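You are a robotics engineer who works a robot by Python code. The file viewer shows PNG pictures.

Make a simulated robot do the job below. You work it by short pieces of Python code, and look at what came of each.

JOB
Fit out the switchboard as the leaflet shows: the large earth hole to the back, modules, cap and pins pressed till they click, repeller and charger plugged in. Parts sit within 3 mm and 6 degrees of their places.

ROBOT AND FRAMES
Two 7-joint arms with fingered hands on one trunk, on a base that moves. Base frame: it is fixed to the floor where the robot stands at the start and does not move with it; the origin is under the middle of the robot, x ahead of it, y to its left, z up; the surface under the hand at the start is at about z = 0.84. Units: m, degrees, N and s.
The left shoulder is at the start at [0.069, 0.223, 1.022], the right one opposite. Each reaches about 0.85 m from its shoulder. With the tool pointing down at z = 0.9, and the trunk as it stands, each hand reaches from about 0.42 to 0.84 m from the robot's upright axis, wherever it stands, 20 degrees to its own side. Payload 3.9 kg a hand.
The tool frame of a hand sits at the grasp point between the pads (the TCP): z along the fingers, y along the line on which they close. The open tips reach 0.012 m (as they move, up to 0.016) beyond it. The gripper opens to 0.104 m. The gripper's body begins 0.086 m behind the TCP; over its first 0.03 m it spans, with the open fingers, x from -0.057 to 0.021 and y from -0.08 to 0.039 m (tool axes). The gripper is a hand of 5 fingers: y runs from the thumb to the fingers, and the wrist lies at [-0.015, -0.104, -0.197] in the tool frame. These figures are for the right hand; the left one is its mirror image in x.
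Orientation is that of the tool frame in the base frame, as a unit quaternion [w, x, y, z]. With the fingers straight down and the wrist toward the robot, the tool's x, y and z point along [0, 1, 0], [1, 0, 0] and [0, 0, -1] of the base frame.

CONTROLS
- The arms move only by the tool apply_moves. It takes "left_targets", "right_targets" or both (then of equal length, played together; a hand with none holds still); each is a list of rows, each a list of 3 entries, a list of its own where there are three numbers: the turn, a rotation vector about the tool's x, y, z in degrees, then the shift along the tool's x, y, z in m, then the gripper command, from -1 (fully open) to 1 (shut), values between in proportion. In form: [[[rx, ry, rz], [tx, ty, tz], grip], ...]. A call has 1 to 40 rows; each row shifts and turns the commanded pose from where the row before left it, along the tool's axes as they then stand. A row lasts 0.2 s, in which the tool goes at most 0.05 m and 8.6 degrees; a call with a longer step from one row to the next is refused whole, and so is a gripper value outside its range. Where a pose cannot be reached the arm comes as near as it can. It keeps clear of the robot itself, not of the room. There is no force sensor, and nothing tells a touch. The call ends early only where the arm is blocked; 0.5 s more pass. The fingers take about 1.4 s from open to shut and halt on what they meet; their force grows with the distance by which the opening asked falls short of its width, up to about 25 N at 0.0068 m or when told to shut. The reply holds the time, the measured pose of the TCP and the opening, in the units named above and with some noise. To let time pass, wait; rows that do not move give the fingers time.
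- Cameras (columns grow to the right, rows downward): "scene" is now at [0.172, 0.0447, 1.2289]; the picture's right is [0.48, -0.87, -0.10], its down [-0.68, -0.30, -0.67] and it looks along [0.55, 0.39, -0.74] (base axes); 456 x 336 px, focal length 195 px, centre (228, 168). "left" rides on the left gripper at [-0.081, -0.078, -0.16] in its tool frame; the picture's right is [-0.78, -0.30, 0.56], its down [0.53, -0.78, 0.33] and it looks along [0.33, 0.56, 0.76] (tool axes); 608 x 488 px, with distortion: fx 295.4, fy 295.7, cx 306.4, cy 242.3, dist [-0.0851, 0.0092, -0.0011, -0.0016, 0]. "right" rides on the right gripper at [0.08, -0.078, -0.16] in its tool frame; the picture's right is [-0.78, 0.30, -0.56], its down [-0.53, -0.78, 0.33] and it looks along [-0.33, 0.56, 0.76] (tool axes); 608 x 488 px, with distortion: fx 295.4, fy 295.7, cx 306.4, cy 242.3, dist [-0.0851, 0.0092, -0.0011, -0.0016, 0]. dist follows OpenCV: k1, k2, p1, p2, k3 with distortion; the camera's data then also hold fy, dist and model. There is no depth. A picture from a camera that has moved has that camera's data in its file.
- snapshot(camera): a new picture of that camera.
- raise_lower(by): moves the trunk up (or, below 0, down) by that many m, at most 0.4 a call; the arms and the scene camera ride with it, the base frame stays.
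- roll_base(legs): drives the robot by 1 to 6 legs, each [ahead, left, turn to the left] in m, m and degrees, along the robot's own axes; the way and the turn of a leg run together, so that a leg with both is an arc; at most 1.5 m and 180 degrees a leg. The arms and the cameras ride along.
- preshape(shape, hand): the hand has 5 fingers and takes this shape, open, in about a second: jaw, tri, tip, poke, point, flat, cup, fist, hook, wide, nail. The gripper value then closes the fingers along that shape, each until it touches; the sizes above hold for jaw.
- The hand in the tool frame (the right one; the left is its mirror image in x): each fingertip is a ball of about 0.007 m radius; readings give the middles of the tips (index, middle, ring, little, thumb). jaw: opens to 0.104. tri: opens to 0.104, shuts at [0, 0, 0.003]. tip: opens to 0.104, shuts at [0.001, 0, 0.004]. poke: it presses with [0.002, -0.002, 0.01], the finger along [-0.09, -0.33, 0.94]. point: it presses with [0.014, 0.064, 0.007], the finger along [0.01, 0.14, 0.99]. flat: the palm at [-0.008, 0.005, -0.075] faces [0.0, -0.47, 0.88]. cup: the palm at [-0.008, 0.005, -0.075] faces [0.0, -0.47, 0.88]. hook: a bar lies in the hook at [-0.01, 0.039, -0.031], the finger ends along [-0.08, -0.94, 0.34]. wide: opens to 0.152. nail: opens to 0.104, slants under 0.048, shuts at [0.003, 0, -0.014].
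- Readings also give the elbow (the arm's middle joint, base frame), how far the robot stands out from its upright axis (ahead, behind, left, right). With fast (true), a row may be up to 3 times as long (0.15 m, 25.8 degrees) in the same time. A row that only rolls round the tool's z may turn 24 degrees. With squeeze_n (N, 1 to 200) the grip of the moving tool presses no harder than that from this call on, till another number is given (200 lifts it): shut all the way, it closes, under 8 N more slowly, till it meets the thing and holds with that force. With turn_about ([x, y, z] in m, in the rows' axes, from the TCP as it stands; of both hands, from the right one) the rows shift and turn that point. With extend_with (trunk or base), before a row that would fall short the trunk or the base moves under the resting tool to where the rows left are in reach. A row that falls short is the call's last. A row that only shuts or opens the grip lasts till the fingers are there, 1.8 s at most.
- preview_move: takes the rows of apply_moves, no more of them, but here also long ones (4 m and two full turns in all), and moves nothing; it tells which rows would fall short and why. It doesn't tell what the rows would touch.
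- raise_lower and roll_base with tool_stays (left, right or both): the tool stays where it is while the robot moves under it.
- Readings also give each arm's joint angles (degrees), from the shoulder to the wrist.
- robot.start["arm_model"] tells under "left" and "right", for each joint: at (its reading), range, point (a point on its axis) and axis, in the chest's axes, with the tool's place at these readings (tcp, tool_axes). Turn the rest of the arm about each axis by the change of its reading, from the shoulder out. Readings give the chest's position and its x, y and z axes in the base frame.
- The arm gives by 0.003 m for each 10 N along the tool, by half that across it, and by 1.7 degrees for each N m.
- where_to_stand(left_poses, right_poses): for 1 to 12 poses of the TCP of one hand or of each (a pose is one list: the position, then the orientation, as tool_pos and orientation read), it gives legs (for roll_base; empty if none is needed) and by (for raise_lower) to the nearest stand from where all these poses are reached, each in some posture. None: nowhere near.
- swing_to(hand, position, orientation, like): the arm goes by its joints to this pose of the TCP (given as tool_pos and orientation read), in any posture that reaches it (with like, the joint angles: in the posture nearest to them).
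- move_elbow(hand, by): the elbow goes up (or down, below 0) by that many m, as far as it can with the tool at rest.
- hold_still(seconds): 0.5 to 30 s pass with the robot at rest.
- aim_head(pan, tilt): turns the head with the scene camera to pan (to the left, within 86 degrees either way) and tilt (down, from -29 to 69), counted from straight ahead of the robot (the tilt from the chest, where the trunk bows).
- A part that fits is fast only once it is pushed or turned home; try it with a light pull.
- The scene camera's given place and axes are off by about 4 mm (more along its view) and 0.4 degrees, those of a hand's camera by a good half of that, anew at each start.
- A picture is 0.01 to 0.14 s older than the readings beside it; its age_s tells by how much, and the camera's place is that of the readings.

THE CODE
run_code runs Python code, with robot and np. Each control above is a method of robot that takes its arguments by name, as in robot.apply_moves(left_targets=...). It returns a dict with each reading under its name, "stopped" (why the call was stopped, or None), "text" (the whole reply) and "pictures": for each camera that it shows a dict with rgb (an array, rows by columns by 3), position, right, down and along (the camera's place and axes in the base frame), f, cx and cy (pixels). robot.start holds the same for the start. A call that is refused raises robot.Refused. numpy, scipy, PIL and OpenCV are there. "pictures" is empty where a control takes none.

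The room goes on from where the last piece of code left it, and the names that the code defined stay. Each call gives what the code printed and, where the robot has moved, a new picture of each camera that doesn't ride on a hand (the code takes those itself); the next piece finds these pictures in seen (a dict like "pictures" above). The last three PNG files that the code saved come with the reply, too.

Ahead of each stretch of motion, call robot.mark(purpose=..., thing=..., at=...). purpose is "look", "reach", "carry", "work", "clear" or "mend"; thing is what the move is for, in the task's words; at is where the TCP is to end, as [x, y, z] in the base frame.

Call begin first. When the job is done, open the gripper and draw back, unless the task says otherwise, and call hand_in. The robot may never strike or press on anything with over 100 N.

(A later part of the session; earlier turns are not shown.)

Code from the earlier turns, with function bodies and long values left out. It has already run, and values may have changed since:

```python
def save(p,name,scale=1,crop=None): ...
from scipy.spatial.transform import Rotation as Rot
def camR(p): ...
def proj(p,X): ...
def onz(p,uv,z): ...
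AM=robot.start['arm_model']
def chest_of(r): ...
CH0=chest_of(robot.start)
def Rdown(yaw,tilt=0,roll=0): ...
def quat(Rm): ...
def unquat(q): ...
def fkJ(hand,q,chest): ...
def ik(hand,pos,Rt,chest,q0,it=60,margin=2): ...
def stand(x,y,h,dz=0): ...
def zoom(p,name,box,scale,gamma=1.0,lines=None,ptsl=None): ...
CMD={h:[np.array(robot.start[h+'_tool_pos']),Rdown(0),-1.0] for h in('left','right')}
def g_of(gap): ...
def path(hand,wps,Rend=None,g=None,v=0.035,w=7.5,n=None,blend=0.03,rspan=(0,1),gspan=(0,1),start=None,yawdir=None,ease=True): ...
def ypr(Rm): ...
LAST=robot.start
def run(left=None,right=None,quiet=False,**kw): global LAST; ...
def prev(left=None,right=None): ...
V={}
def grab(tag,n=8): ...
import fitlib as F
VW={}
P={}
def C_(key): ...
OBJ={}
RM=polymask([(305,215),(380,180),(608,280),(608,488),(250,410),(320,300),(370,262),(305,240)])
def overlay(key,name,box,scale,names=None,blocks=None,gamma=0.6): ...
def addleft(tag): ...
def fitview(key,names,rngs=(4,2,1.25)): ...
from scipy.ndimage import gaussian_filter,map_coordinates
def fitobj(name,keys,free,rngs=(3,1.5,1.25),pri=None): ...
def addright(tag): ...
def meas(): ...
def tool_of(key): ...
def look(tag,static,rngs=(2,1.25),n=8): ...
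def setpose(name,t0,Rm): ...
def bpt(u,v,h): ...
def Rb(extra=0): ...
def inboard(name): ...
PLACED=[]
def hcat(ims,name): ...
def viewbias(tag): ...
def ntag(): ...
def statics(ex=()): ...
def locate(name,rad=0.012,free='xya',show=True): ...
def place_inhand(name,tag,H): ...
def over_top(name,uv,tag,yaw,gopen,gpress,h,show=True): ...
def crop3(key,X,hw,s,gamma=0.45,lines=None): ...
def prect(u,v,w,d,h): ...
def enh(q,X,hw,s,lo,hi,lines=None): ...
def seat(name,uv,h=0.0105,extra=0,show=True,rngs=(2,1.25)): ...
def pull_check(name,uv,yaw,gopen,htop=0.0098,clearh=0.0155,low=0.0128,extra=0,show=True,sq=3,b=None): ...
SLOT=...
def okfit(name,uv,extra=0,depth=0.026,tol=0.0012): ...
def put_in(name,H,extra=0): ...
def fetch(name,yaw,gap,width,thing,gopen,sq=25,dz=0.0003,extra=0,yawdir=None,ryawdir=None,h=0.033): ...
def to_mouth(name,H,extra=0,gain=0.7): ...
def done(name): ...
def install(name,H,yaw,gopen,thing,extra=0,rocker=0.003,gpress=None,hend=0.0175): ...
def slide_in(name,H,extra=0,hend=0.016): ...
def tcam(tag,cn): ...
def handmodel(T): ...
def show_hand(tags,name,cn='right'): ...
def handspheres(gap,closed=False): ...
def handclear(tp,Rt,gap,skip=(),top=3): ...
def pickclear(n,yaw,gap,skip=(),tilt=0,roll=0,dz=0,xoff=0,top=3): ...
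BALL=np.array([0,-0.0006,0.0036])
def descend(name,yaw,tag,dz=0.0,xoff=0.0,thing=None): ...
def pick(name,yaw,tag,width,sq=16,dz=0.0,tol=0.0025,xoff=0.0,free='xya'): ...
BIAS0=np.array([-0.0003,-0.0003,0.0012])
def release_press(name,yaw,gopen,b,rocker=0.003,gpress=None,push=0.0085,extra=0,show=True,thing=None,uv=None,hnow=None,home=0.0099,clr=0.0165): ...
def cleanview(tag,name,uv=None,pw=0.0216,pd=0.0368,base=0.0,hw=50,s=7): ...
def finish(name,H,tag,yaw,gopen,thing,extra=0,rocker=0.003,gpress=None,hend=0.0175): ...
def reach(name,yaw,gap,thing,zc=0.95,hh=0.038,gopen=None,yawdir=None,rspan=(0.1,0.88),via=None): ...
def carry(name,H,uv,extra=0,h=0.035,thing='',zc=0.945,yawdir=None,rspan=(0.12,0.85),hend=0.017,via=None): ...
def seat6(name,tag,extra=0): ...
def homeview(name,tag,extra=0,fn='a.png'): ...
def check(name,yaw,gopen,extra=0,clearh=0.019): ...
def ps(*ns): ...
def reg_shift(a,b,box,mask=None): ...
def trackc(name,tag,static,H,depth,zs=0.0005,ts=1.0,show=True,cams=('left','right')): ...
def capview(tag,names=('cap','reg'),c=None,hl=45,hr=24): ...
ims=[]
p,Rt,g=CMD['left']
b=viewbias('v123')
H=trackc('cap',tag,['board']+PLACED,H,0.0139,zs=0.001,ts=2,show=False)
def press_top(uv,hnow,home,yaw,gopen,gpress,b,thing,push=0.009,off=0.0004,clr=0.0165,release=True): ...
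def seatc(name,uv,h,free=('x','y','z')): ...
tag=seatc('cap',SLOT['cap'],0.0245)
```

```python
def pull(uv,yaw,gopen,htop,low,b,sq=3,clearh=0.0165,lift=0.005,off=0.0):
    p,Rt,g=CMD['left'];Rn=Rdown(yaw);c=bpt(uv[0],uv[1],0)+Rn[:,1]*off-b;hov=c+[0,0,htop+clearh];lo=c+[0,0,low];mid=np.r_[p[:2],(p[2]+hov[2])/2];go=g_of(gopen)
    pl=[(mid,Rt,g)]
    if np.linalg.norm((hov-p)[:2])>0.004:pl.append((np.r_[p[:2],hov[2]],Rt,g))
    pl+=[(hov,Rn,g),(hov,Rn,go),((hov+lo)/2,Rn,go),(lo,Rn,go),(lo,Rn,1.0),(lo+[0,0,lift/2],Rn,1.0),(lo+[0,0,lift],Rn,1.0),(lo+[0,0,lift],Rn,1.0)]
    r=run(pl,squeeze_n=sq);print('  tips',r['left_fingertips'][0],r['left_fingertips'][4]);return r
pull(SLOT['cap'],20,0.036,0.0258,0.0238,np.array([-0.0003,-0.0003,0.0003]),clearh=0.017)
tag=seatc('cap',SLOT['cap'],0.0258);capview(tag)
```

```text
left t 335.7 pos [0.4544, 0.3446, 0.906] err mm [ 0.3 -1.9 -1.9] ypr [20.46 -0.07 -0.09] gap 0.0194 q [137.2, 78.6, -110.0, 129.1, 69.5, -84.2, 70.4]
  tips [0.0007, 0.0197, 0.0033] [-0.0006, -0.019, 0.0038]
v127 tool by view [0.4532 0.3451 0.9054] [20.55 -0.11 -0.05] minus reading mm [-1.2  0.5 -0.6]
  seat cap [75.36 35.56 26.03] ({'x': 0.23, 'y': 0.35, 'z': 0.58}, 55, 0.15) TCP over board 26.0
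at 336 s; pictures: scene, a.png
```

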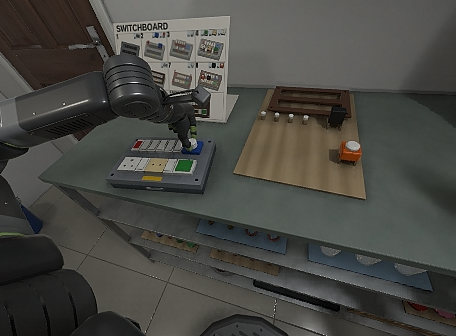

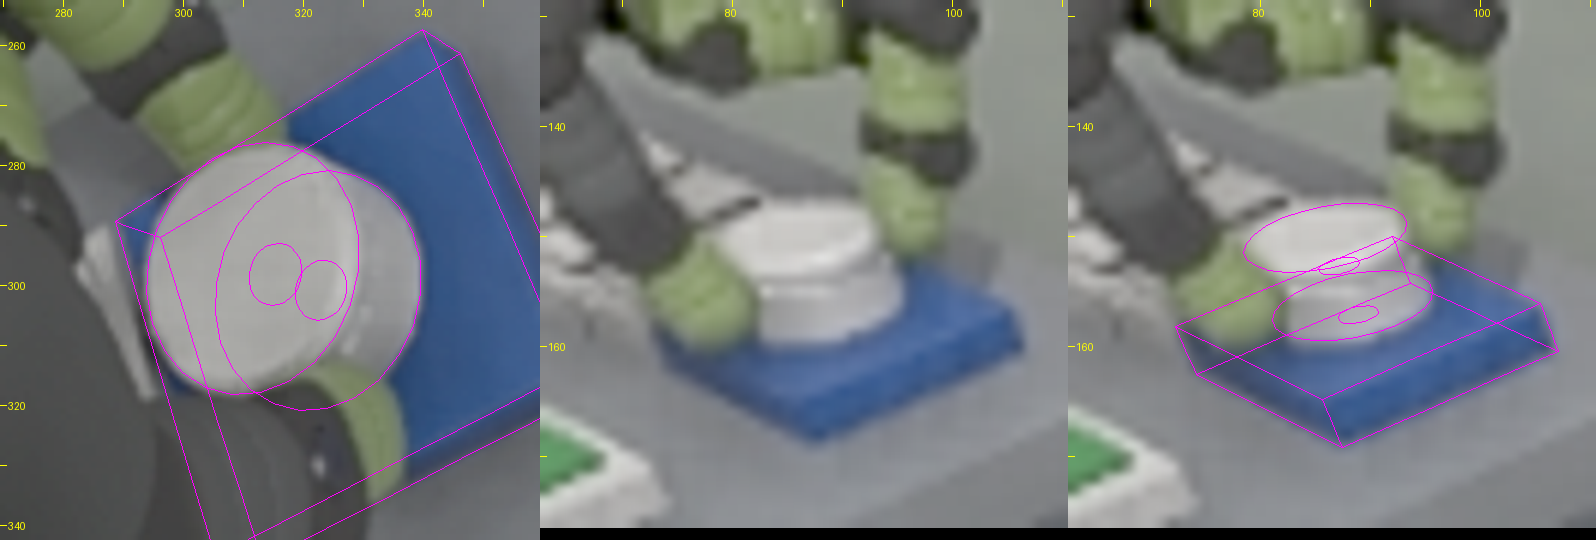

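```python
setpose('cap',bpt(0.0752,0.0358,0.0259),Rb());PLACED.append('cap')
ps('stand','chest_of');print(np.array(AM['left']['range']).tolist());print({k:v for k,v in LAST.items() if k not in('pictures','text')})
keys=[k for k in VW if k.endswith('left') and k[0]=='v' and k[1:-4].isdigit() and int(k[1:-4]) in(111,112,113,119,120,121)]+['v119right','v122right','v114right']
print(keys)
c=F.frame(P,'cover','cover')[0];Rc=F.frame(P,'cover','cover')[1]
X=c+Rc@[0.113,-0.068,0];X2=c+Rc@[-0.113,-0.068,0]
hcat([crop3('v120left',X,45,8,0.5),crop3('v122right',X,30,12,0.5)],'a.png')
zoom(C_('v122right'),'b.png',(215,120,375,225),9,0.5)
def L(p,Rm):return list(np.r_[p,quat(Rm)])
print(robot.where_to_stand(left_poses=[L(c,Rdown(9.7)),L(c+[0,0,0.08],Rdown(9.7)),L(bpt(0,0,0.02),Rdown(20)),L(bpt(0,0,0.08),Rdown(20))])['text'])
```

```text
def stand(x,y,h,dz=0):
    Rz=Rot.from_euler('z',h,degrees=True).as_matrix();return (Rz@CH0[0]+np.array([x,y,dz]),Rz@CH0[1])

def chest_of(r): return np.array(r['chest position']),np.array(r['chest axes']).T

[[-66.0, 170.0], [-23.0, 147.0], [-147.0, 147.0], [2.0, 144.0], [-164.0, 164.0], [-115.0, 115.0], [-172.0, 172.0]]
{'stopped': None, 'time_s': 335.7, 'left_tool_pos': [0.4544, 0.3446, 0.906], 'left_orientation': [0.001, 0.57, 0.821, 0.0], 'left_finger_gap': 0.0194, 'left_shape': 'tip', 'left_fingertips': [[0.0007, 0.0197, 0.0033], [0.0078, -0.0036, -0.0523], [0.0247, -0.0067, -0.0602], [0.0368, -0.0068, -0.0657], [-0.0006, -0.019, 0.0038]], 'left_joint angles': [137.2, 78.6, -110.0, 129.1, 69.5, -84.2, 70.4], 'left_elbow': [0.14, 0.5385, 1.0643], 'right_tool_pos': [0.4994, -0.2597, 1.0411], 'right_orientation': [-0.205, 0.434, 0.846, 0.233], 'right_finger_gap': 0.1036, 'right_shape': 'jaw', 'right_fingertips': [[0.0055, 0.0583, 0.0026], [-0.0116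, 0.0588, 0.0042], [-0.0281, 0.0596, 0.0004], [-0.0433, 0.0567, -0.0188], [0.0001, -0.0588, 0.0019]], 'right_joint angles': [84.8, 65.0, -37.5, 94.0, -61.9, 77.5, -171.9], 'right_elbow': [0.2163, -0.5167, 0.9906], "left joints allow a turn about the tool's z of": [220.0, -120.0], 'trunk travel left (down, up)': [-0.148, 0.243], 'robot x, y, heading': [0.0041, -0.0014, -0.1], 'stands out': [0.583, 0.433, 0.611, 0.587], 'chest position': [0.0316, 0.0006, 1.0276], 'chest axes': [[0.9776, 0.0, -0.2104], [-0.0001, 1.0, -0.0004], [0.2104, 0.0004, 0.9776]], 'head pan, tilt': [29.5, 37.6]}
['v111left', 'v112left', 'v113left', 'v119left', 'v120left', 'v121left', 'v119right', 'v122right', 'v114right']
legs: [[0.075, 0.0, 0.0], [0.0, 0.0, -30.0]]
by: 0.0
at 336 s; pictures: scene, a.png, b.png
```

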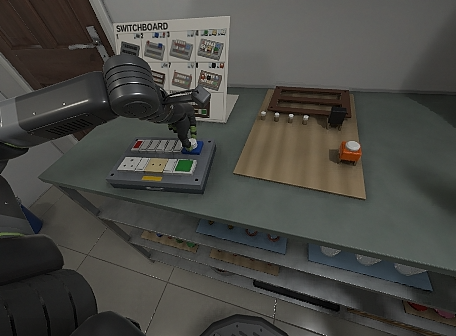

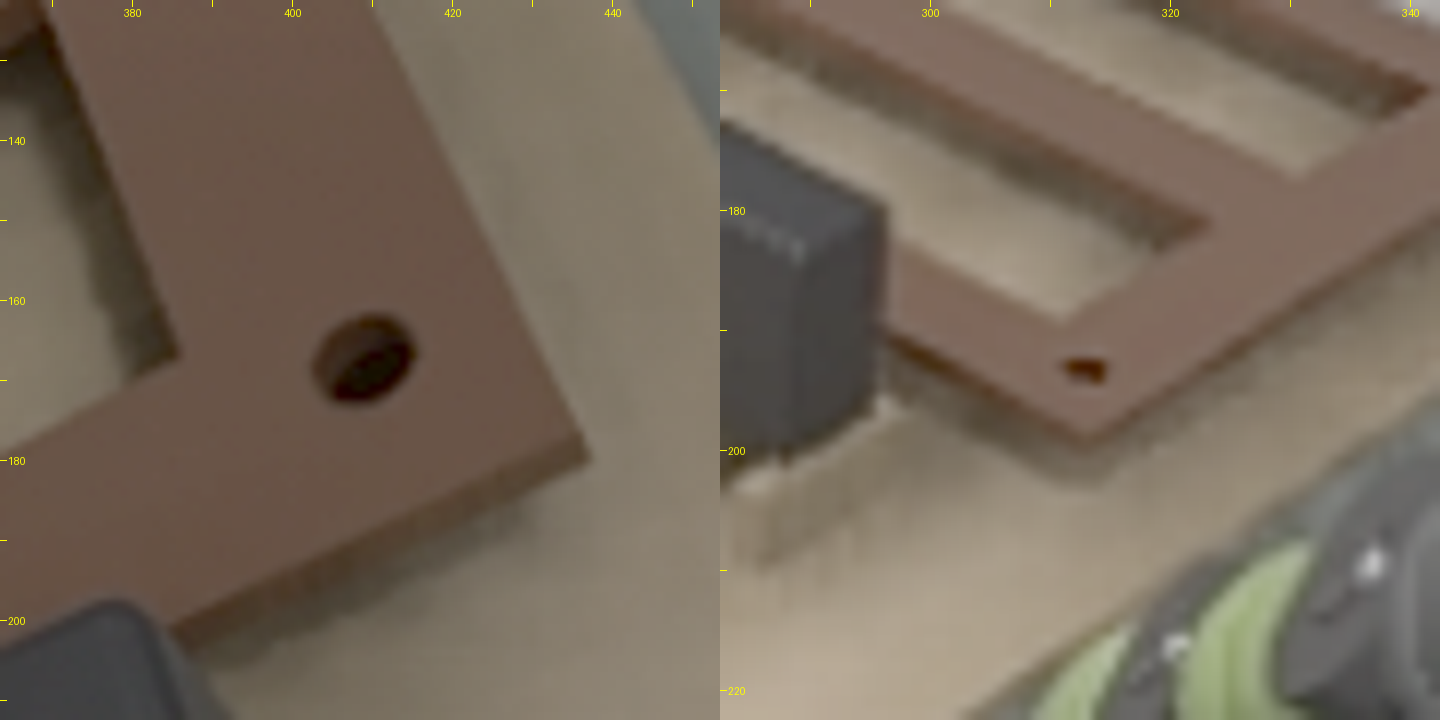

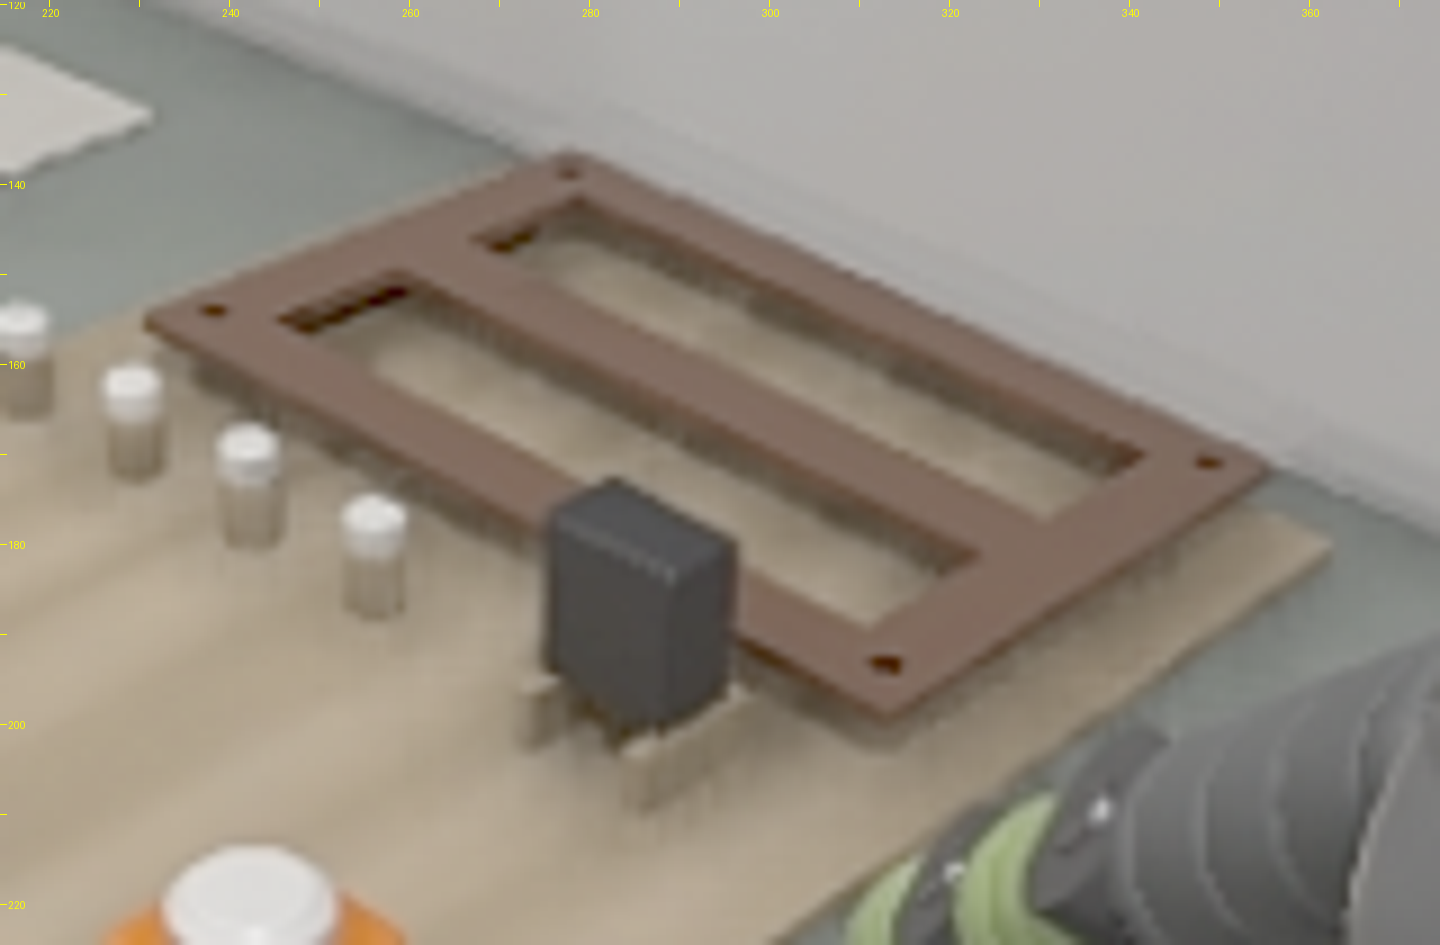

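```python
c=F.frame(P,'cover','cover')[0]
p0=CMD['left'][0]
r=prev([(p0+[0,0,0.05],Rdown(20),0.0),(c+[0,0,0.08],Rdown(9.7),0.0),(c,Rdown(9.7),0.0)])
print(CH0,chest_of(LAST))
print(robot.start.keys()); print({k:v for k,v in robot.start['arm_model'].items() if k not in('left','right')})
print([ (k,V[k]['r']['chest position'],V[k]['r']['robot x, y, heading']) for k in list(V)[::25] if 'r' in V[k]])
```

```text
left hand would fall short: row 2, 3 (row 2: the arm is stretched; short by 0.044 m and 1.0 degrees; the last pose is in reach with the trunk moved by -0.1 m; with extend_with the robot looks for a place from which the rows are in reach)
left fingertips at the last pose, as now bent (base frame): [[0.846, 0.135, 0.86], [0.822, 0.139, 0.917], [0.816, 0.155, 0.924], [0.814, 0.167, 0.93], [0.809, 0.129, 0.86]]
(array([0.0314, 0.001 , 1.0295]), array([[ 0.9783,  0.    ,  0.2074],
       [-0.0003,  1.    ,  0.0012],
       [-0.2074, -0.0012,  0.9783]])) (array([0.0316, 0.0006, 1.0276]), array([[ 0.9776, -0.0001,  0.2104],
       [ 0.    ,  1.    ,  0.0004],
       [-0.2104, -0.0004,  0.9776]]))
dict_keys(['stopped', 'text', 'time_s', 'left_tool_pos', 'left_orientation', 'left_finger_gap', 'left_shape', 'left_fingertips', 'left_joint angles', 'left_elbow', 'right_tool_pos', 'right_orientation', 'right_finger_gap', 'right_shape', 'right_fingertips', 'right_joint angles', 'right_elbow', 'trunk travel left (down, up)', 'robot x, y, heading', 'stands out', 'chest position', 'chest axes', 'head pan, tilt', 'pictures', 'arm_model'])
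{}
[('v1', [0.0308, 0.0002, 1.0302], [0.0041, -0.0014, -0.1]), ('v26', [0.0286, -0.0008, 1.0314], [0.0041, -0.0014, -0.1]), ('v51', [0.0311, -0.0014, 1.0316], [0.0041, -0.0014, -0.1]), ('v76', [0.0336, -0.0008, 1.0296], [0.0041, -0.0014, -0.1]), ('v101', [0.0297, -0.0023, 1.0284], [0.0041, -0.0014, -0.1]), ('v126', [0.0276, -0.0015, 1.0303], [0.0041, -0.0014, -0.1])]
at 336 s; pictures: scene
```

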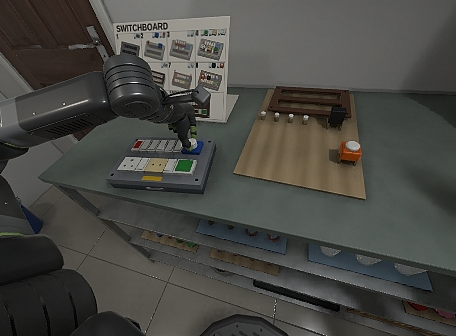

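```python
def feas(ch,pos,yaw,seeds=None,margin=3):
    best=None
    for q0 in seeds or ([135,78,-106,128,70,-85,70],[115,12,-107,62,72,-72,76],[110,33,-89,56,123,-76,-55],[120,70,-90,110,120,-90,-40],[100,70,-80,100,130,-60,-120]):
        q,e,Pj=ik('left',np.array(pos),Rdown(yaw),ch,np.array(q0,float),margin=margin,it=80)
        if best is None or e<best[1]:best=(q,e,Pj)
        if e<5e-4:break
    return best
tasks={'covpick':(c,9.7),'covup':(c+[0,0,0.08],9.7),'covplace':(bpt(0,0,0.017),20),'covhov':(bpt(0,0,0.075),20),'s3':(bpt(-0.075,-0.036,0.035),20),'s2':(bpt(0,-0.036,0.05),20),'rep':([0.598,-0.019,0.885],9.7),'chg':([0.727,0.032,0.9],9.7),'FR20':(bpt(0.113,-0.068,0.012),20),'FR-70':(bpt(0.113,-0.068,0.012),-70),'FL20':(bpt(-0.113,-0.068,0.012),20),'FL-30':(bpt(-0.113,-0.068,0.012),-30)}
for st in[(0,0,-20),(0,0,-30),(0.03,0,-15),(0.05,0,0),(0.07,-0.02,0),(0.07,-0.07,0),(0.04,-0.05,-10),(0.02,-0.05,-20),(0.03,-0.1,-20)]:
    ch=stand(*st);o=[]
    for k,(p_,y_) in tasks.items():
        q,e,_=feas(ch,p_,y_);o.append('%s:%s'%(k,'q4=%d'%q[3] if e<5e-4 else 'X%d'%(e*1e3)))
    print(st,' '.join(o))
p=V[tag]['scene']
for z in(0.15,0.25,0.35):print(z,[np.round(onz(p,uv,z)[:2],3).tolist() for uv in((201,333),(212,323),(228,317),(245,316),(265,320),(285,333))])
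save(p,'a.png',3)
```

```text
(0, 0, -20) covpick:q4=51 covup:q4=45 covplace:q4=139 covhov:q4=134 s3:q4=133 s2:X5 rep:q4=105 chg:q4=79 FR20:X68 FR-70:q4=132 FL20:X15 FL-30:q4=113
(0, 0, -30) covpick:q4=64 covup:q4=60 covplace:q4=137 covhov:q4=133 s3:X31 s2:q4=140 rep:q4=114 chg:q4=89 FR20:X74 FR-70:q4=132 FL20:X73 FL-30:X53
(0.03, 0, -15) covpick:q4=56 covup:q4=51 covplace:X5 covhov:q4=137 s3:q4=136 s2:X16 rep:q4=106 chg:q4=81 FR20:X80 FR-70:q4=136 FL20:X9 FL-30:q4=116
(0.05, 0, 0) covpick:q4=35 covup:q4=26 covplace:X2 covhov:q4=137 s3:q4=138 s2:X15 rep:q4=96 chg:q4=68 FR20:X63 FR-70:q4=133 FL20:q4=138 FL-30:q4=120
(0.07, -0.02, 0) covpick:q4=49 covup:q4=43 covplace:X1 covhov:q4=136 s3:q4=136 s2:X13 rep:q4=103 chg:q4=76 FR20:X72 FR-70:q4=134 FL20:q4=135 FL-30:q4=117
(0.07, -0.07, 0) covpick:q4=51 covup:q4=45 covplace:q4=133 covhov:q4=129 s3:q4=127 s2:q4=137 rep:q4=108 chg:q4=81 FR20:X55 FR-70:q4=127 FL20:q4=125 FL-30:q4=106
(0.04, -0.05, -10) covpick:q4=54 covup:q4=49 covplace:q4=135 covhov:q4=131 s3:q4=128 s2:q4=138 rep:q4=110 chg:q4=83 FR20:X61 FR-70:q4=129 FL20:q4=126 FL-30:q4=107
(0.02, -0.05, -20) covpick:q4=61 covup:q4=56 covplace:q4=133 covhov:q4=129 s3:q4=125 s2:q4=135 rep:q4=115 chg:q4=88 FR20:X58 FR-70:q4=127 FL20:X17 FL-30:q4=102
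(0.03, -0.1, -20) covpick:q4=64 covup:q4=59 covplace:q4=124 covhov:q4=121 s3:q4=115 s2:q4=127 rep:q4=121 chg:q4=93 FR20:X33 FR-70:q4=120 FL20:X3 FL-30:q4=90
0.15 [[0.089, 0.258], [0.14, 0.234], [0.192, 0.182], [0.231, 0.118], [0.26, 0.036], [0.26, -0.052]]
0.25 [[0.097, 0.238], [0.143, 0.216], [0.191, 0.169], [0.226, 0.111], [0.252, 0.036], [0.252, -0.043]]
0.35 [[0.105, 0.218], [0.147, 0.198], [0.189, 0.156], [0.221, 0.104], [0.244, 0.037], [0.244, -0.034]]
at 336 s; pictures: a.png
```

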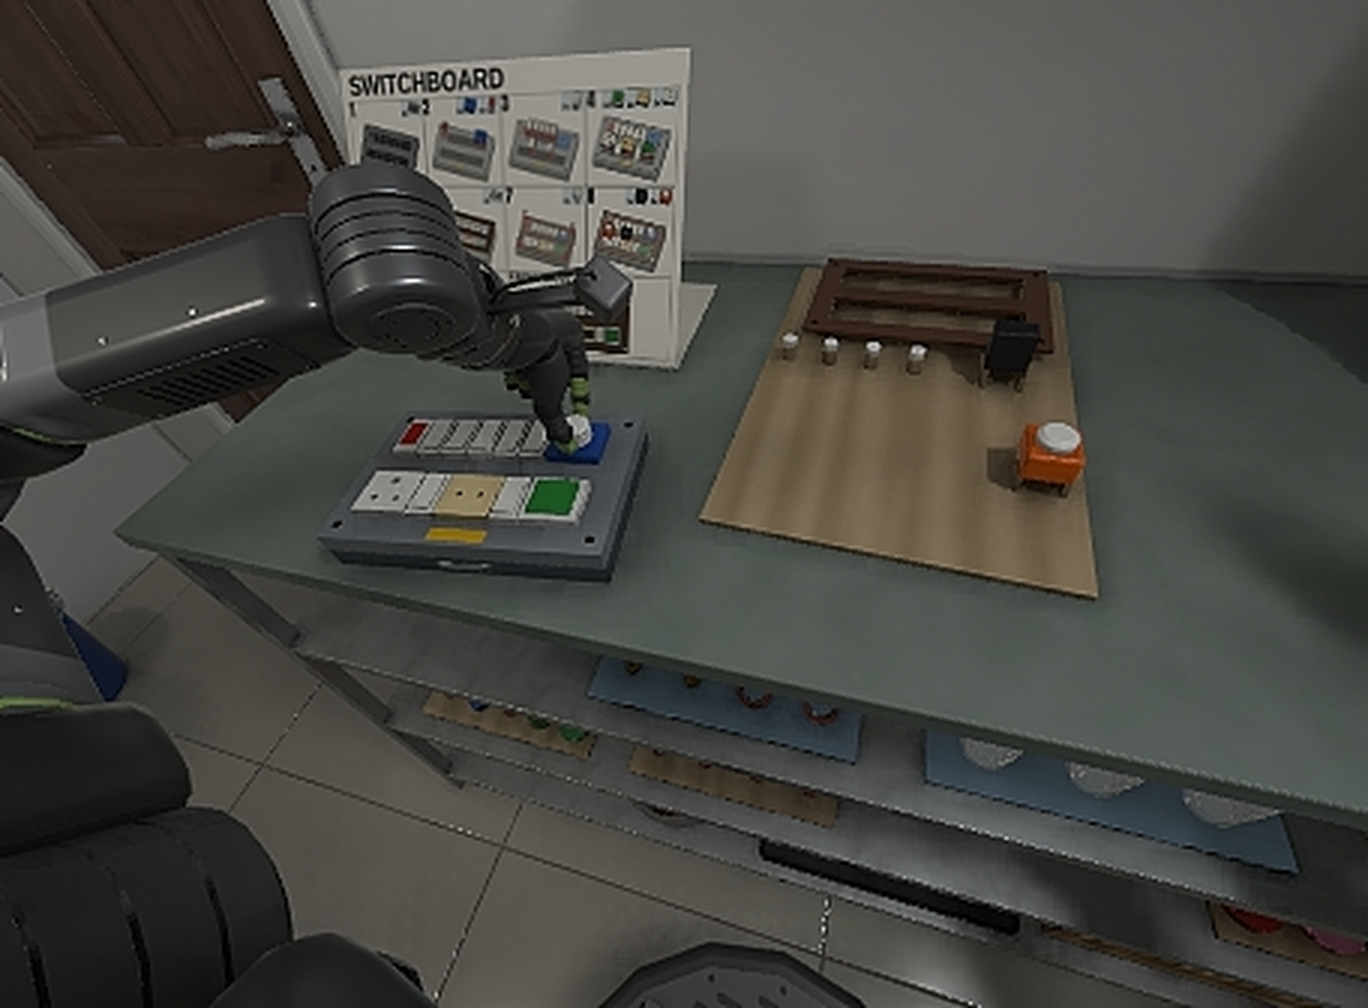

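```python
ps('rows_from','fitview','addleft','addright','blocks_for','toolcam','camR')
print([k for k in P if k.startswith(('scene','left.','right.'))]);print(BIAS0)
tasks.update({'pin1':([0.691,0.24,0.872],0),'pin4':([0.713,0.112,0.872],0),'BL':(bpt(-0.113,0.068,0.012),0),'BR':(bpt(0.113,0.068,0.012),0),'FR-40':(bpt(0.113,-0.068,0.012),-40),'via':([0.5,0.2,0.95],15)})
for st in[(0.03,-0.09,-10),(0.04,-0.10,-6),(0.05,-0.10,0)]:
    ch=stand(*st);o=[]
    for k,(p_,y_) in tasks.items():
        q,e,_=feas(ch,p_,y_);o.append('%s:%s'%(k,'%d,%d,%d'%(q[0],q[1],q[3]) if e<5e-4 else 'X%d'%(e*1e3)))
    print(st,' '.join(o))
q=C_('v127right');print(q['position'],q['along'],[np.round(proj(q,bpt(u,v,0))) for u in(-.113,.113) for v in(-.068,.068)])
zoom(q,'a.png',(0,0,608,488),2,0.7)
```

```text
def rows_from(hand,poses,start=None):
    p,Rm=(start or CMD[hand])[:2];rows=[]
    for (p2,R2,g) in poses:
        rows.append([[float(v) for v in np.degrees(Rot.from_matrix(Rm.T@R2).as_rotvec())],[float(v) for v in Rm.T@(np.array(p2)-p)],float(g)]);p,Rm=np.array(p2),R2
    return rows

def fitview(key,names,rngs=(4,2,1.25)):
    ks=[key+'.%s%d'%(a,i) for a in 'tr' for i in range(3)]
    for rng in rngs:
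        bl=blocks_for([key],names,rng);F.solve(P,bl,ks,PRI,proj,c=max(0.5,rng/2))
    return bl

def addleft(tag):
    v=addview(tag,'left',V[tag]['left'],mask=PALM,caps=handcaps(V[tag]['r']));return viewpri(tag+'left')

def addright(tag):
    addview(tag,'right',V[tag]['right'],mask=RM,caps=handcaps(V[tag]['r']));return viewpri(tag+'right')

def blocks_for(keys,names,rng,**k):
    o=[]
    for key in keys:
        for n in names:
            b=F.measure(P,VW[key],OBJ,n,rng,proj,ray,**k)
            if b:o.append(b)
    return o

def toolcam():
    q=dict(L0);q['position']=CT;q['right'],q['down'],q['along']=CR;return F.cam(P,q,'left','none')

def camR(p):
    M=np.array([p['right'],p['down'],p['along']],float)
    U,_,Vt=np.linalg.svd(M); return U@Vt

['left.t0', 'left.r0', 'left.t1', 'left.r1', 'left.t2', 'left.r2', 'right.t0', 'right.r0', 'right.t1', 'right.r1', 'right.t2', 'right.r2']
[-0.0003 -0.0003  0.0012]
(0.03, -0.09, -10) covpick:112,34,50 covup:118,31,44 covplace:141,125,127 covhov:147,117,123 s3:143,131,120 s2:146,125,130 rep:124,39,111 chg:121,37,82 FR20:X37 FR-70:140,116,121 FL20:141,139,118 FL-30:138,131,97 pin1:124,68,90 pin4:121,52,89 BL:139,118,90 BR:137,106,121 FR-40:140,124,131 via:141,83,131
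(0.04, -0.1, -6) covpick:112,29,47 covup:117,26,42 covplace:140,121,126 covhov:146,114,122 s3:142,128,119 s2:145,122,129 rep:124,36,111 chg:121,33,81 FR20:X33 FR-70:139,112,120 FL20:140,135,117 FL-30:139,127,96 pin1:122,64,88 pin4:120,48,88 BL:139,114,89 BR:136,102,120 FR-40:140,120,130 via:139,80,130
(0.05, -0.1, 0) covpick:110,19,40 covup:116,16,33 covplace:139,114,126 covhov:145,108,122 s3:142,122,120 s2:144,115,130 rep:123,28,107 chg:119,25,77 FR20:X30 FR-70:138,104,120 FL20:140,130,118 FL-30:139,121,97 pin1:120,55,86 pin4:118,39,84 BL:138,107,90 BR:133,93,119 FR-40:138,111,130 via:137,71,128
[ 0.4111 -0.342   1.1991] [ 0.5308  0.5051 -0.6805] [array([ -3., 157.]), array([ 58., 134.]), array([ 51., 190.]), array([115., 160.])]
at 336 s; pictures: a.png
```

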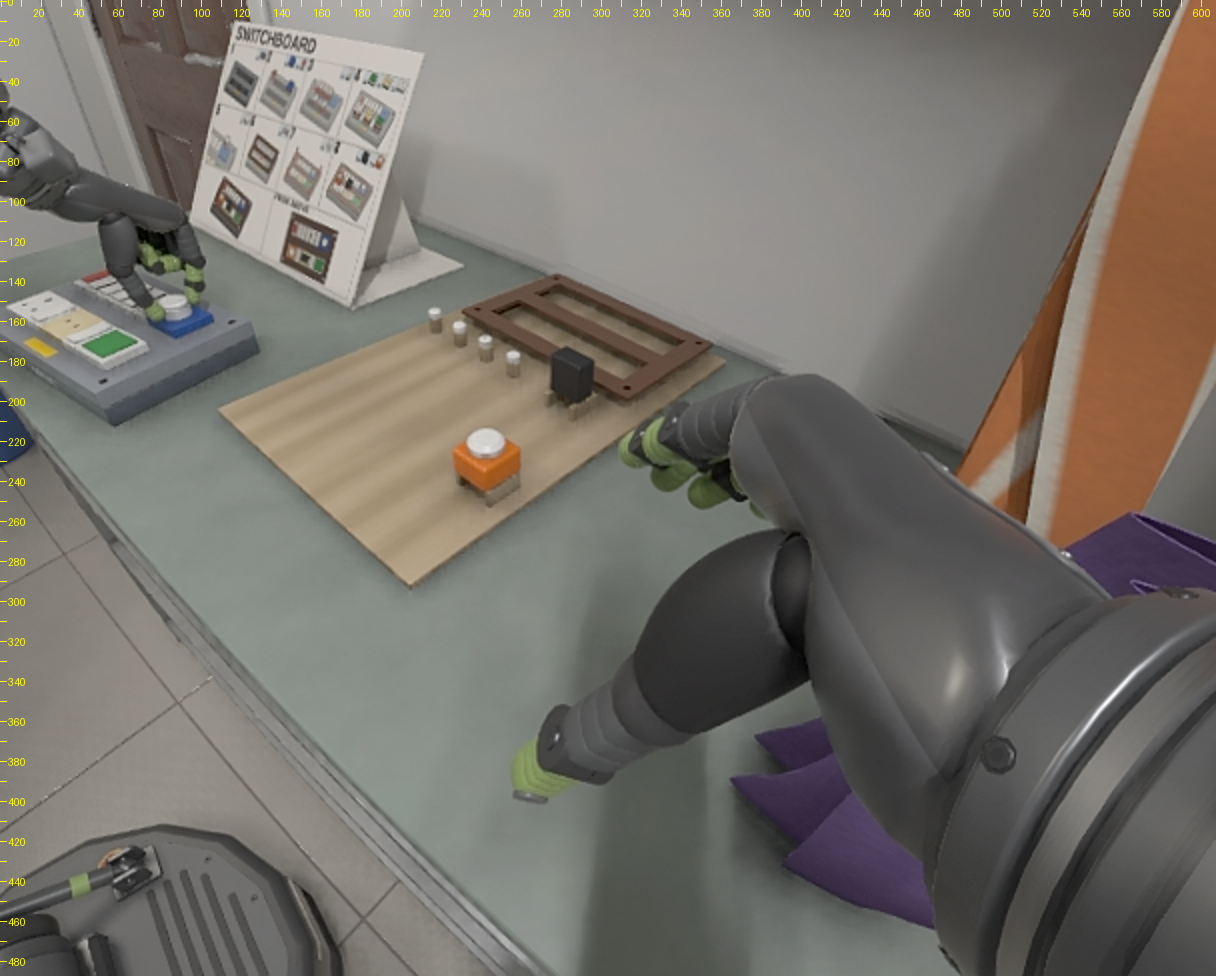

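```python
q=C_('v127right')
for uv,z in(((367,388),0.85),((378,368),0.85),((392,430),0.85),((465,460),0.85),((565,258),1.05),((565,258),0.95),((480,235),0.84),((525,265),0.84)):print(uv,z,np.round(onz(q,uv,z),3))
from scipy.optimize import least_squares
from scipy.ndimage import distance_transform_edt as edt
ST=(0.045,-0.095,-6);ch=stand(*ST);q0=np.array(LAST['right_joint angles']);rg=np.array(AM['right']['range'])
pR,RR=CMD['right'][:2];cT=RR.T@(q['position']-pR);cR=camR(q)@RR
free=edt(~RM)-edt(RM)
def rcam(tp,Rt):
    d=dict(q);d['position']=tp+Rt@cT;d['right'],d['down'],d['along']=cR@Rt.T;return d
pts=[bpt(u,v,0) for u in(-.125,.125) for v in(-.0825,.0825)]+[bpt(0,0,0.09),np.array([0.69,0.24,0.87]),np.array([0.713,0.11,0.87]),c]
def cost(qq,campos):
    tp,Rt,J,Pj=fkJ('right',qq,ch);d=rcam(tp,Rt);uv=proj(d,np.array(pts))
    ins=np.r_[np.maximum(0,70-uv[:,0]),np.maximum(0,uv[:,0]-560),np.maximum(0,50-uv[:,1]),np.maximum(0,uv[:,1]-440)]
    occ=np.maximum(0,30-map_coordinates(free,[np.clip(uv[:,1],0,487),np.clip(uv[:,0],0,607)],order=1))
    return np.r_[(qq-q0)/25,(d['position']-campos)/0.025,ins/5,occ/5,max(0,0.97-tp[2])/0.005,max(0,tp[1]+0.15)/0.01]
from scipy.ndimage import map_coordinates
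for cp in([0.38,-0.22,1.10],[0.42,-0.2,1.08]):
    s=least_squares(cost,np.clip(q0,rg[:,0]+13,rg[:,1]-13),bounds=(rg[:,0]+12,rg[:,1]-12),args=(np.array(cp),));tp,Rt,J,Pj=fkJ('right',s.x,ch);d=rcam(tp,Rt)
    print(np.round(s.x),tp,ypr(Rt),'cam',d['position'],d['along'],np.round(proj(d,np.array(pts))).tolist(),'elbow',Pj[3],'wrist',Pj[5]);OBS=(tp,Rt)
```

```text
(367, 388) 0.85 [ 0.576 -0.314  0.85 ]
(378, 368) 0.85 [ 0.605 -0.307  0.85 ]
(392, 430) 0.85 [ 0.562 -0.363  0.85 ]
(465, 460) 0.85 [ 0.598 -0.436  0.85 ]
(565, 258) 1.05 [ 0.696 -0.377  1.05 ]
(565, 258) 0.95 [ 0.888 -0.401  0.95 ]
(480, 235) 0.84 [ 1.001 -0.271  0.84 ]
(525, 265) 0.84 [ 0.994 -0.372  0.84 ]
[  84.   39.  -51.  115.  -70.   70. -160.] [ 0.4214 -0.147   0.9685] [56.44 -9.02 33.11] cam [ 0.3817 -0.246   1.1375] [ 0.2423  0.6257 -0.7415] [[158.0, 85.0], [226.0, 73.0], [201.0, 132.0], [281.0, 112.0], [209.0, 50.0], [376.0, 129.0], [420.0, 165.0], [463.0, 157.0]] elbow [ 0.3248 -0.5437  0.9549] wrist [ 0.4538 -0.3174  1.1098]
[  87.   37.  -53.  108.  -78.   68. -157.] [ 0.4816 -0.147   0.9676] [47.23 -9.4  31.2 ] cam [ 0.4211 -0.2353  1.1364] [ 0.3639  0.5654 -0.7403] [[70.0, 91.0], [147.0, 73.0], [118.0, 140.0], [208.0, 113.0], [121.0, 50.0], [309.0, 125.0], [355.0, 159.0], [398.0, 148.0]] elbow [ 0.3335 -0.5362  0.962 ] wrist [ 0.4813 -0.3181  1.1118]
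at 336 s; pictures: none, as the robot has not moved
```

```python
def cost(qq,campos):
    tp,Rt,J,Pj=fkJ('right',qq,ch);d=rcam(tp,Rt);uv=proj(d,np.array(pts))
    ins=np.r_[np.maximum(0,70-uv[:,0]),np.maximum(0,uv[:,0]-560),np.maximum(0,45-uv[:,1]),np.maximum(0,uv[:,1]-440)]
    occ=np.maximum(0,25-map_coordinates(free,[np.clip(uv[:,1],0,487),np.clip(uv[:,0],0,607)],order=1))
    return np.r_[(qq-q0)/25,(d['position']-campos)/0.025,ins/5,occ/5,max(0,0.965-tp[2])/0.005,max(0,tp[1]+0.185)/0.005,max(0,0.96-Pj[3][2])/0.01]
s=least_squares(cost,np.clip(q0,rg[:,0]+9,rg[:,1]-9),bounds=(rg[:,0]+8,rg[:,1]-8),args=(np.array([0.39,-0.26,1.10]),));tp,Rt,J,Pj=fkJ('right',s.x,ch);d=rcam(tp,Rt)
print(np.round(s.x),tp,ypr(Rt),'cam',d['position'],d['along'],np.round(proj(d,np.array(pts))).tolist(),'elbow',Pj[3],'wrist',Pj[5])
Rz=Rot.from_euler('z',ST[2],degrees=True).as_matrix();pre=(Rz.T@(tp-[ST[0],ST[1],0]),Rz.T@Rt);print(pre[0],ypr(pre[1]))
p0,R0_,g0=CMD['left'];s_=[p0,R0_,g_of(0.037)]
plR=path('right',[pre[0]],pre[1],v=0.04)
plL=[tuple(s_)]+path('left',[p0+[0,0,0.045],[0.53,0.32,0.965]],Rdown(16),start=s_,n=len(plR)-1,rspan=(0.4,1))
print(len(plR),len(plL));prev(plL,plR)
```

```text
[  84.   46.  -51.  114.  -76.   64. -163.] [ 0.4707 -0.1847  0.9641] [ 47.71 -14.54  27.37] cam [ 0.3935 -0.2767  1.1239] [ 0.4369  0.5808 -0.6869] [[70.0, 80.0], [147.0, 72.0], [118.0, 127.0], [205.0, 111.0], [127.0, 45.0], [300.0, 129.0], [341.0, 161.0], [381.0, 155.0]] elbow [ 0.2957 -0.5724  0.9597] wrist [ 0.4557 -0.359   1.1035]
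[ 0.4327 -0.0447  0.9641] [ 53.71 -14.54  27.37]
8 8
every row is in reach
left fingertips at the last pose, as now bent (base frame): [[0.547, 0.325, 0.961], [0.523, 0.327, 1.018], [0.515, 0.342, 1.025], [0.512, 0.354, 1.031], [0.51, 0.315, 0.961]]
right fingertips at the last pose, as now bent (base frame): [[0.459, 0.004, 0.978], [0.472, -0.002, 0.97], [0.487, -0.011, 0.965], [0.502, -0.027, 0.974], [0.396, -0.09, 0.95]]
at 336 s; pictures: scene
```

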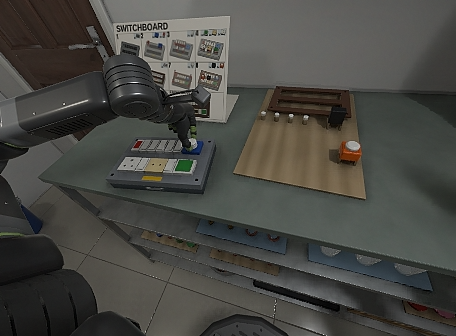

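```python
pre=(pre[0]+[-0.045,-0.015,0.005],pre[1])
plR=path('right',[pre[0]],pre[1],v=0.04)
plL=[tuple(s_)]+path('left',[p0+[0,0,0.05],[0.50,0.30,0.965]],Rdown(16),start=s_,n=len(plR)-1,rspan=(0.4,1))
r=prev(plL,plR);assert 'every row' in r['text']
robot.mark(purpose='clear',thing='knob cap',at=[0.50,0.30,0.965])
run(plL,plR);before=dict(LAST)
robot.mark(purpose='reach',thing='cover frame',at=c.tolist())
h=np.radians(ST[2]/2);leg=[ST[0]*np.cos(h)+ST[1]*np.sin(h),-ST[0]*np.sin(h)+ST[1]*np.cos(h),ST[2]];print(leg)
r=robot.roll_base(legs=[[float(x) for x in leg]]);LAST=r;print(r['text'])
```

```text
every row is in reach
left fingertips at the last pose, as now bent (base frame): [[0.517, 0.305, 0.961], [0.493, 0.306, 1.018], [0.485, 0.322, 1.025], [0.482, 0.333, 1.031], [0.481, 0.294, 0.961]]
right fingertips at the last pose, as now bent (base frame): [[0.414, -0.01, 0.983], [0.427, -0.017, 0.975], [0.442, -0.026, 0.97], [0.457, -0.042, 0.979], [0.351, -0.105, 0.955]]
left t 338.6 pos [0.4981, 0.2997, 0.9655] err mm [-1.9 -0.3  0.5] ypr [16.42  0.23  0.11] gap 0.0368 q [140.5, 64.6, -107.6, 118.2, 78.1, -84.2, 68.5]
right t 338.6 pos [0.3849, -0.0612, 0.9692] err mm [-2.8 -1.5  0.1] ypr [ 53.73 -14.41  27.62] gap 0.1036 q [81.6, 52.3, -46.3, 124.2, -73.6, 64.1, -158.3]
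[np.float64(0.04991024490703548), np.float64(-0.09251468777075204), -6]
time_s: 340.4
left_tool_pos: [0.5718, 0.1503, 0.9652]
left_orientation: [-0.002, 0.641, 0.768, -0.002]
left_finger_gap: 0.0368
left_shape: tip
left_fingertips: [[0.0, 0.0261, 0.0043], [0.0086, -0.0044, -0.0475], [0.0251, -0.0072, -0.0546], [0.0362, -0.0081, -0.0625], [-0.0003, -0.0274, 0.0028]]
left_joint angles: [140.5, 64.5, -107.6, 118.2, 78.1, -84.2, 68.5]
left_elbow: [0.2946, 0.3913, 1.1154]
right_tool_pos: [0.4213, -0.1981, 0.9697]
right_orientation: [-0.187, 0.323, 0.908, 0.188]
right_finger_gap: 0.1036
right_shape: jaw
right_fingertips: [[0.0055, 0.0583, 0.0026], [-0.0116, 0.0588, 0.0042], [-0.0281, 0.0596, 0.0004], [-0.0433, 0.0567, -0.0188], [0.0001, -0.0588, 0.0019]]
right_joint angles: [81.6, 52.3, -46.3, 124.2, -73.6, 64.1, -158.2]
right_elbow: [0.2667, -0.5936, 0.9604]
trunk travel left (down, up): [-0.149, 0.242]
robot x, y, heading: [0.0439, -0.0971, -6.1]
stands out: [0.548, 0.432, 0.583, 0.55]
chest position: [0.0767, -0.0982, 1.0291]
chest axes: [[0.9724, -0.105, -0.2083], [0.1072, 0.9942, -0.0007], [0.2072, -0.0217, 0.9781]]
head pan, tilt: [29.5, 37.6]
at 340 s; pictures: scene
```

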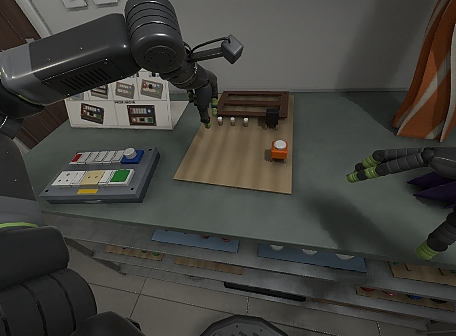

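```python
def baseT(r):
    x,y,h=r['robot x, y, heading'];return np.array([x,y,0]),Rot.from_euler('z',h,degrees=True).as_matrix()
t0_,R0b=baseT(before);t1_,R1b=baseT(LAST);dRb=R1b@R0b.T
for h_ in('left','right'):
    CMD[h_][0]=t1_+dRb@(CMD[h_][0]-t0_);CMD[h_][1]=dRb@CMD[h_][1]
    print(h_,CMD[h_][0],np.round((np.array(LAST[h_+'_tool_pos'])-CMD[h_][0])*1e3,1),ypr(CMD[h_][1]),ypr(unquat(LAST[h_+'_orientation'])))
tag=ntag();d=grab(tag);addleft(tag);addright(tag)
overlay(tag+'right','a.png',(40,30,440,260),4,list(OBJ),None);overlay(tag+'left','b.png',(0,0,608,488),2,list(OBJ),None);print(tag)
```

```text
left [0.5686 0.1508 0.965 ] [ 3.2 -0.5  0.2] [10.  0.  0.] [10.3   0.32  0.03]
right [ 0.4193 -0.1952  0.9691] [ 2.  -2.9  0.6] [ 47.71 -14.54  27.37] [ 47.62 -14.41  27.48]
v128
at 340 s; pictures: a.png, b.png
```

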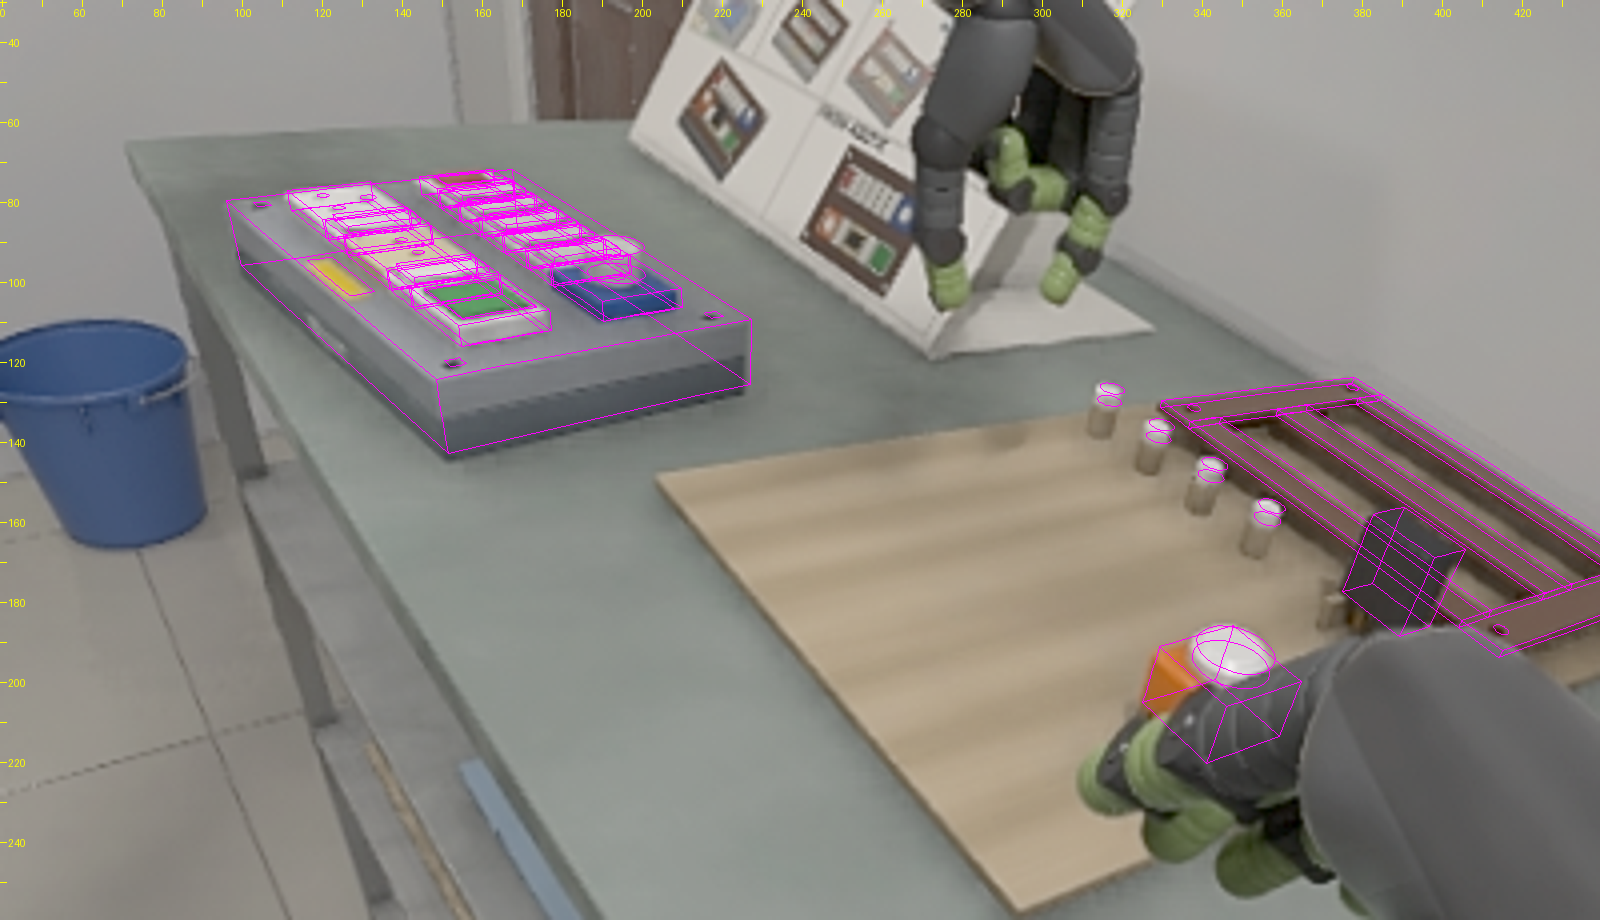

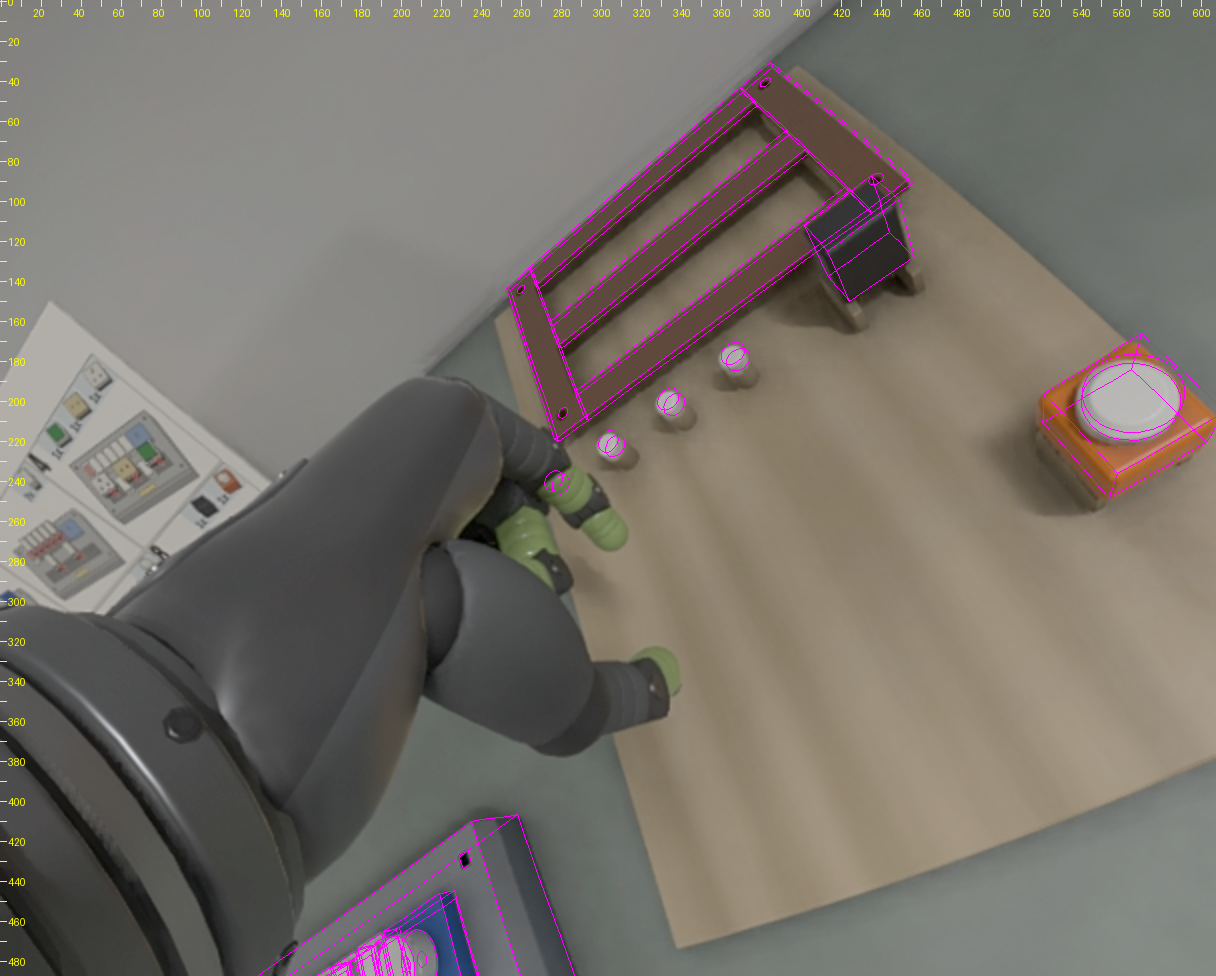

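```python
for h_ in('left','right'):
    CMD[h_][0]=CMD[h_][0]+np.array(LAST[h_+'_tool_pos'])-CMD[h_][0]-dRb@(np.array(before[h_+'_tool_pos'])-(dRb.T@(CMD[h_][0]-t1_)+t0_));print(CMD[h_][0])
for cn in('left','right'):
    bl=fitview(tag+cn,statics(),(3,2,1.25));r_=np.concatenate([b['r'] for b in bl]);print(cn,len(r_),r_.std(),[round(float(P[tag+cn+'.'+k])*(1e3 if k[0]=='t' else 1),2) for k in('t0','t1','t2','r0','r1','r2')])
c=F.frame(P,'cover','cover')[0];Rg=Rdown(P['cover.a']);tg=c-[0,0,0.0036]-Rg@BALL
print(handclear(tg+[0,0,0.0025],Rg,0.038,top=4))
robot.mark(purpose='reach',thing='cover frame',at=c.tolist())
pl=path('left',[[c[0]-0.03,c[1],0.94],tg+[0,0,0.035]],Rg,g=g_of(0.038),v=0.04,blend=0.06);r=prev(pl);assert 'every row' in r['text']
run(pl+[pl[-1]]);tag=locate('cover',free='xya',show=False);zoom(C_(tag+'left'),'a.png',(100,80,560,400),3,0.6)
```

```text
[0.5737 0.1504 0.9647]
[ 0.4243 -0.1969  0.9696]
left 962 0.35662067164632627 [0.42, -1.33, -1.38, -0.02, -0.07, 0.08]
right 662 0.6121649132746222 [0.3, 0.09, -0.27, -0.06, -0.13, -0.06]
[(4.9, 'cover', 'th'), (57.4, 'pin4', 'th'), (68.2, 'chg', 'th'), (68.6, 'pin3', 'th')]
every row is in reach
left fingertips at the last pose, as now bent (base frame): [[0.853, 0.135, 0.895], [0.822, 0.138, 0.946], [0.816, 0.154, 0.954], [0.813, 0.165, 0.961], [0.801, 0.126, 0.896]]
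left t 343.0 pos [0.8279, 0.1318, 0.9002] err mm [-0.6  0.9  1.2] ypr [ 9.82  0.25 -0.06] gap 0.0368 q [117.1, 30.2, -107.1, 50.3, 83.3, -61.3, 39.9]
v129 tool by view [0.8272 0.1304 0.8993] [ 9.9   0.34 -0.14] minus reading mm [-0.7 -1.4 -0.9]
  cover [0.828  0.1299 0.864  9.4632 0.     0.    ] moved [ 0.1 -0.9 -0.2] ({'x': 0.03, 'y': 0.04, 'a': 0.02}, 1146, 0.27) tips in part [[-0.9, 25.4, 30.8], [-0.2, -28.1, 32.6]]
at 343 s; pictures: scene, a.png
```

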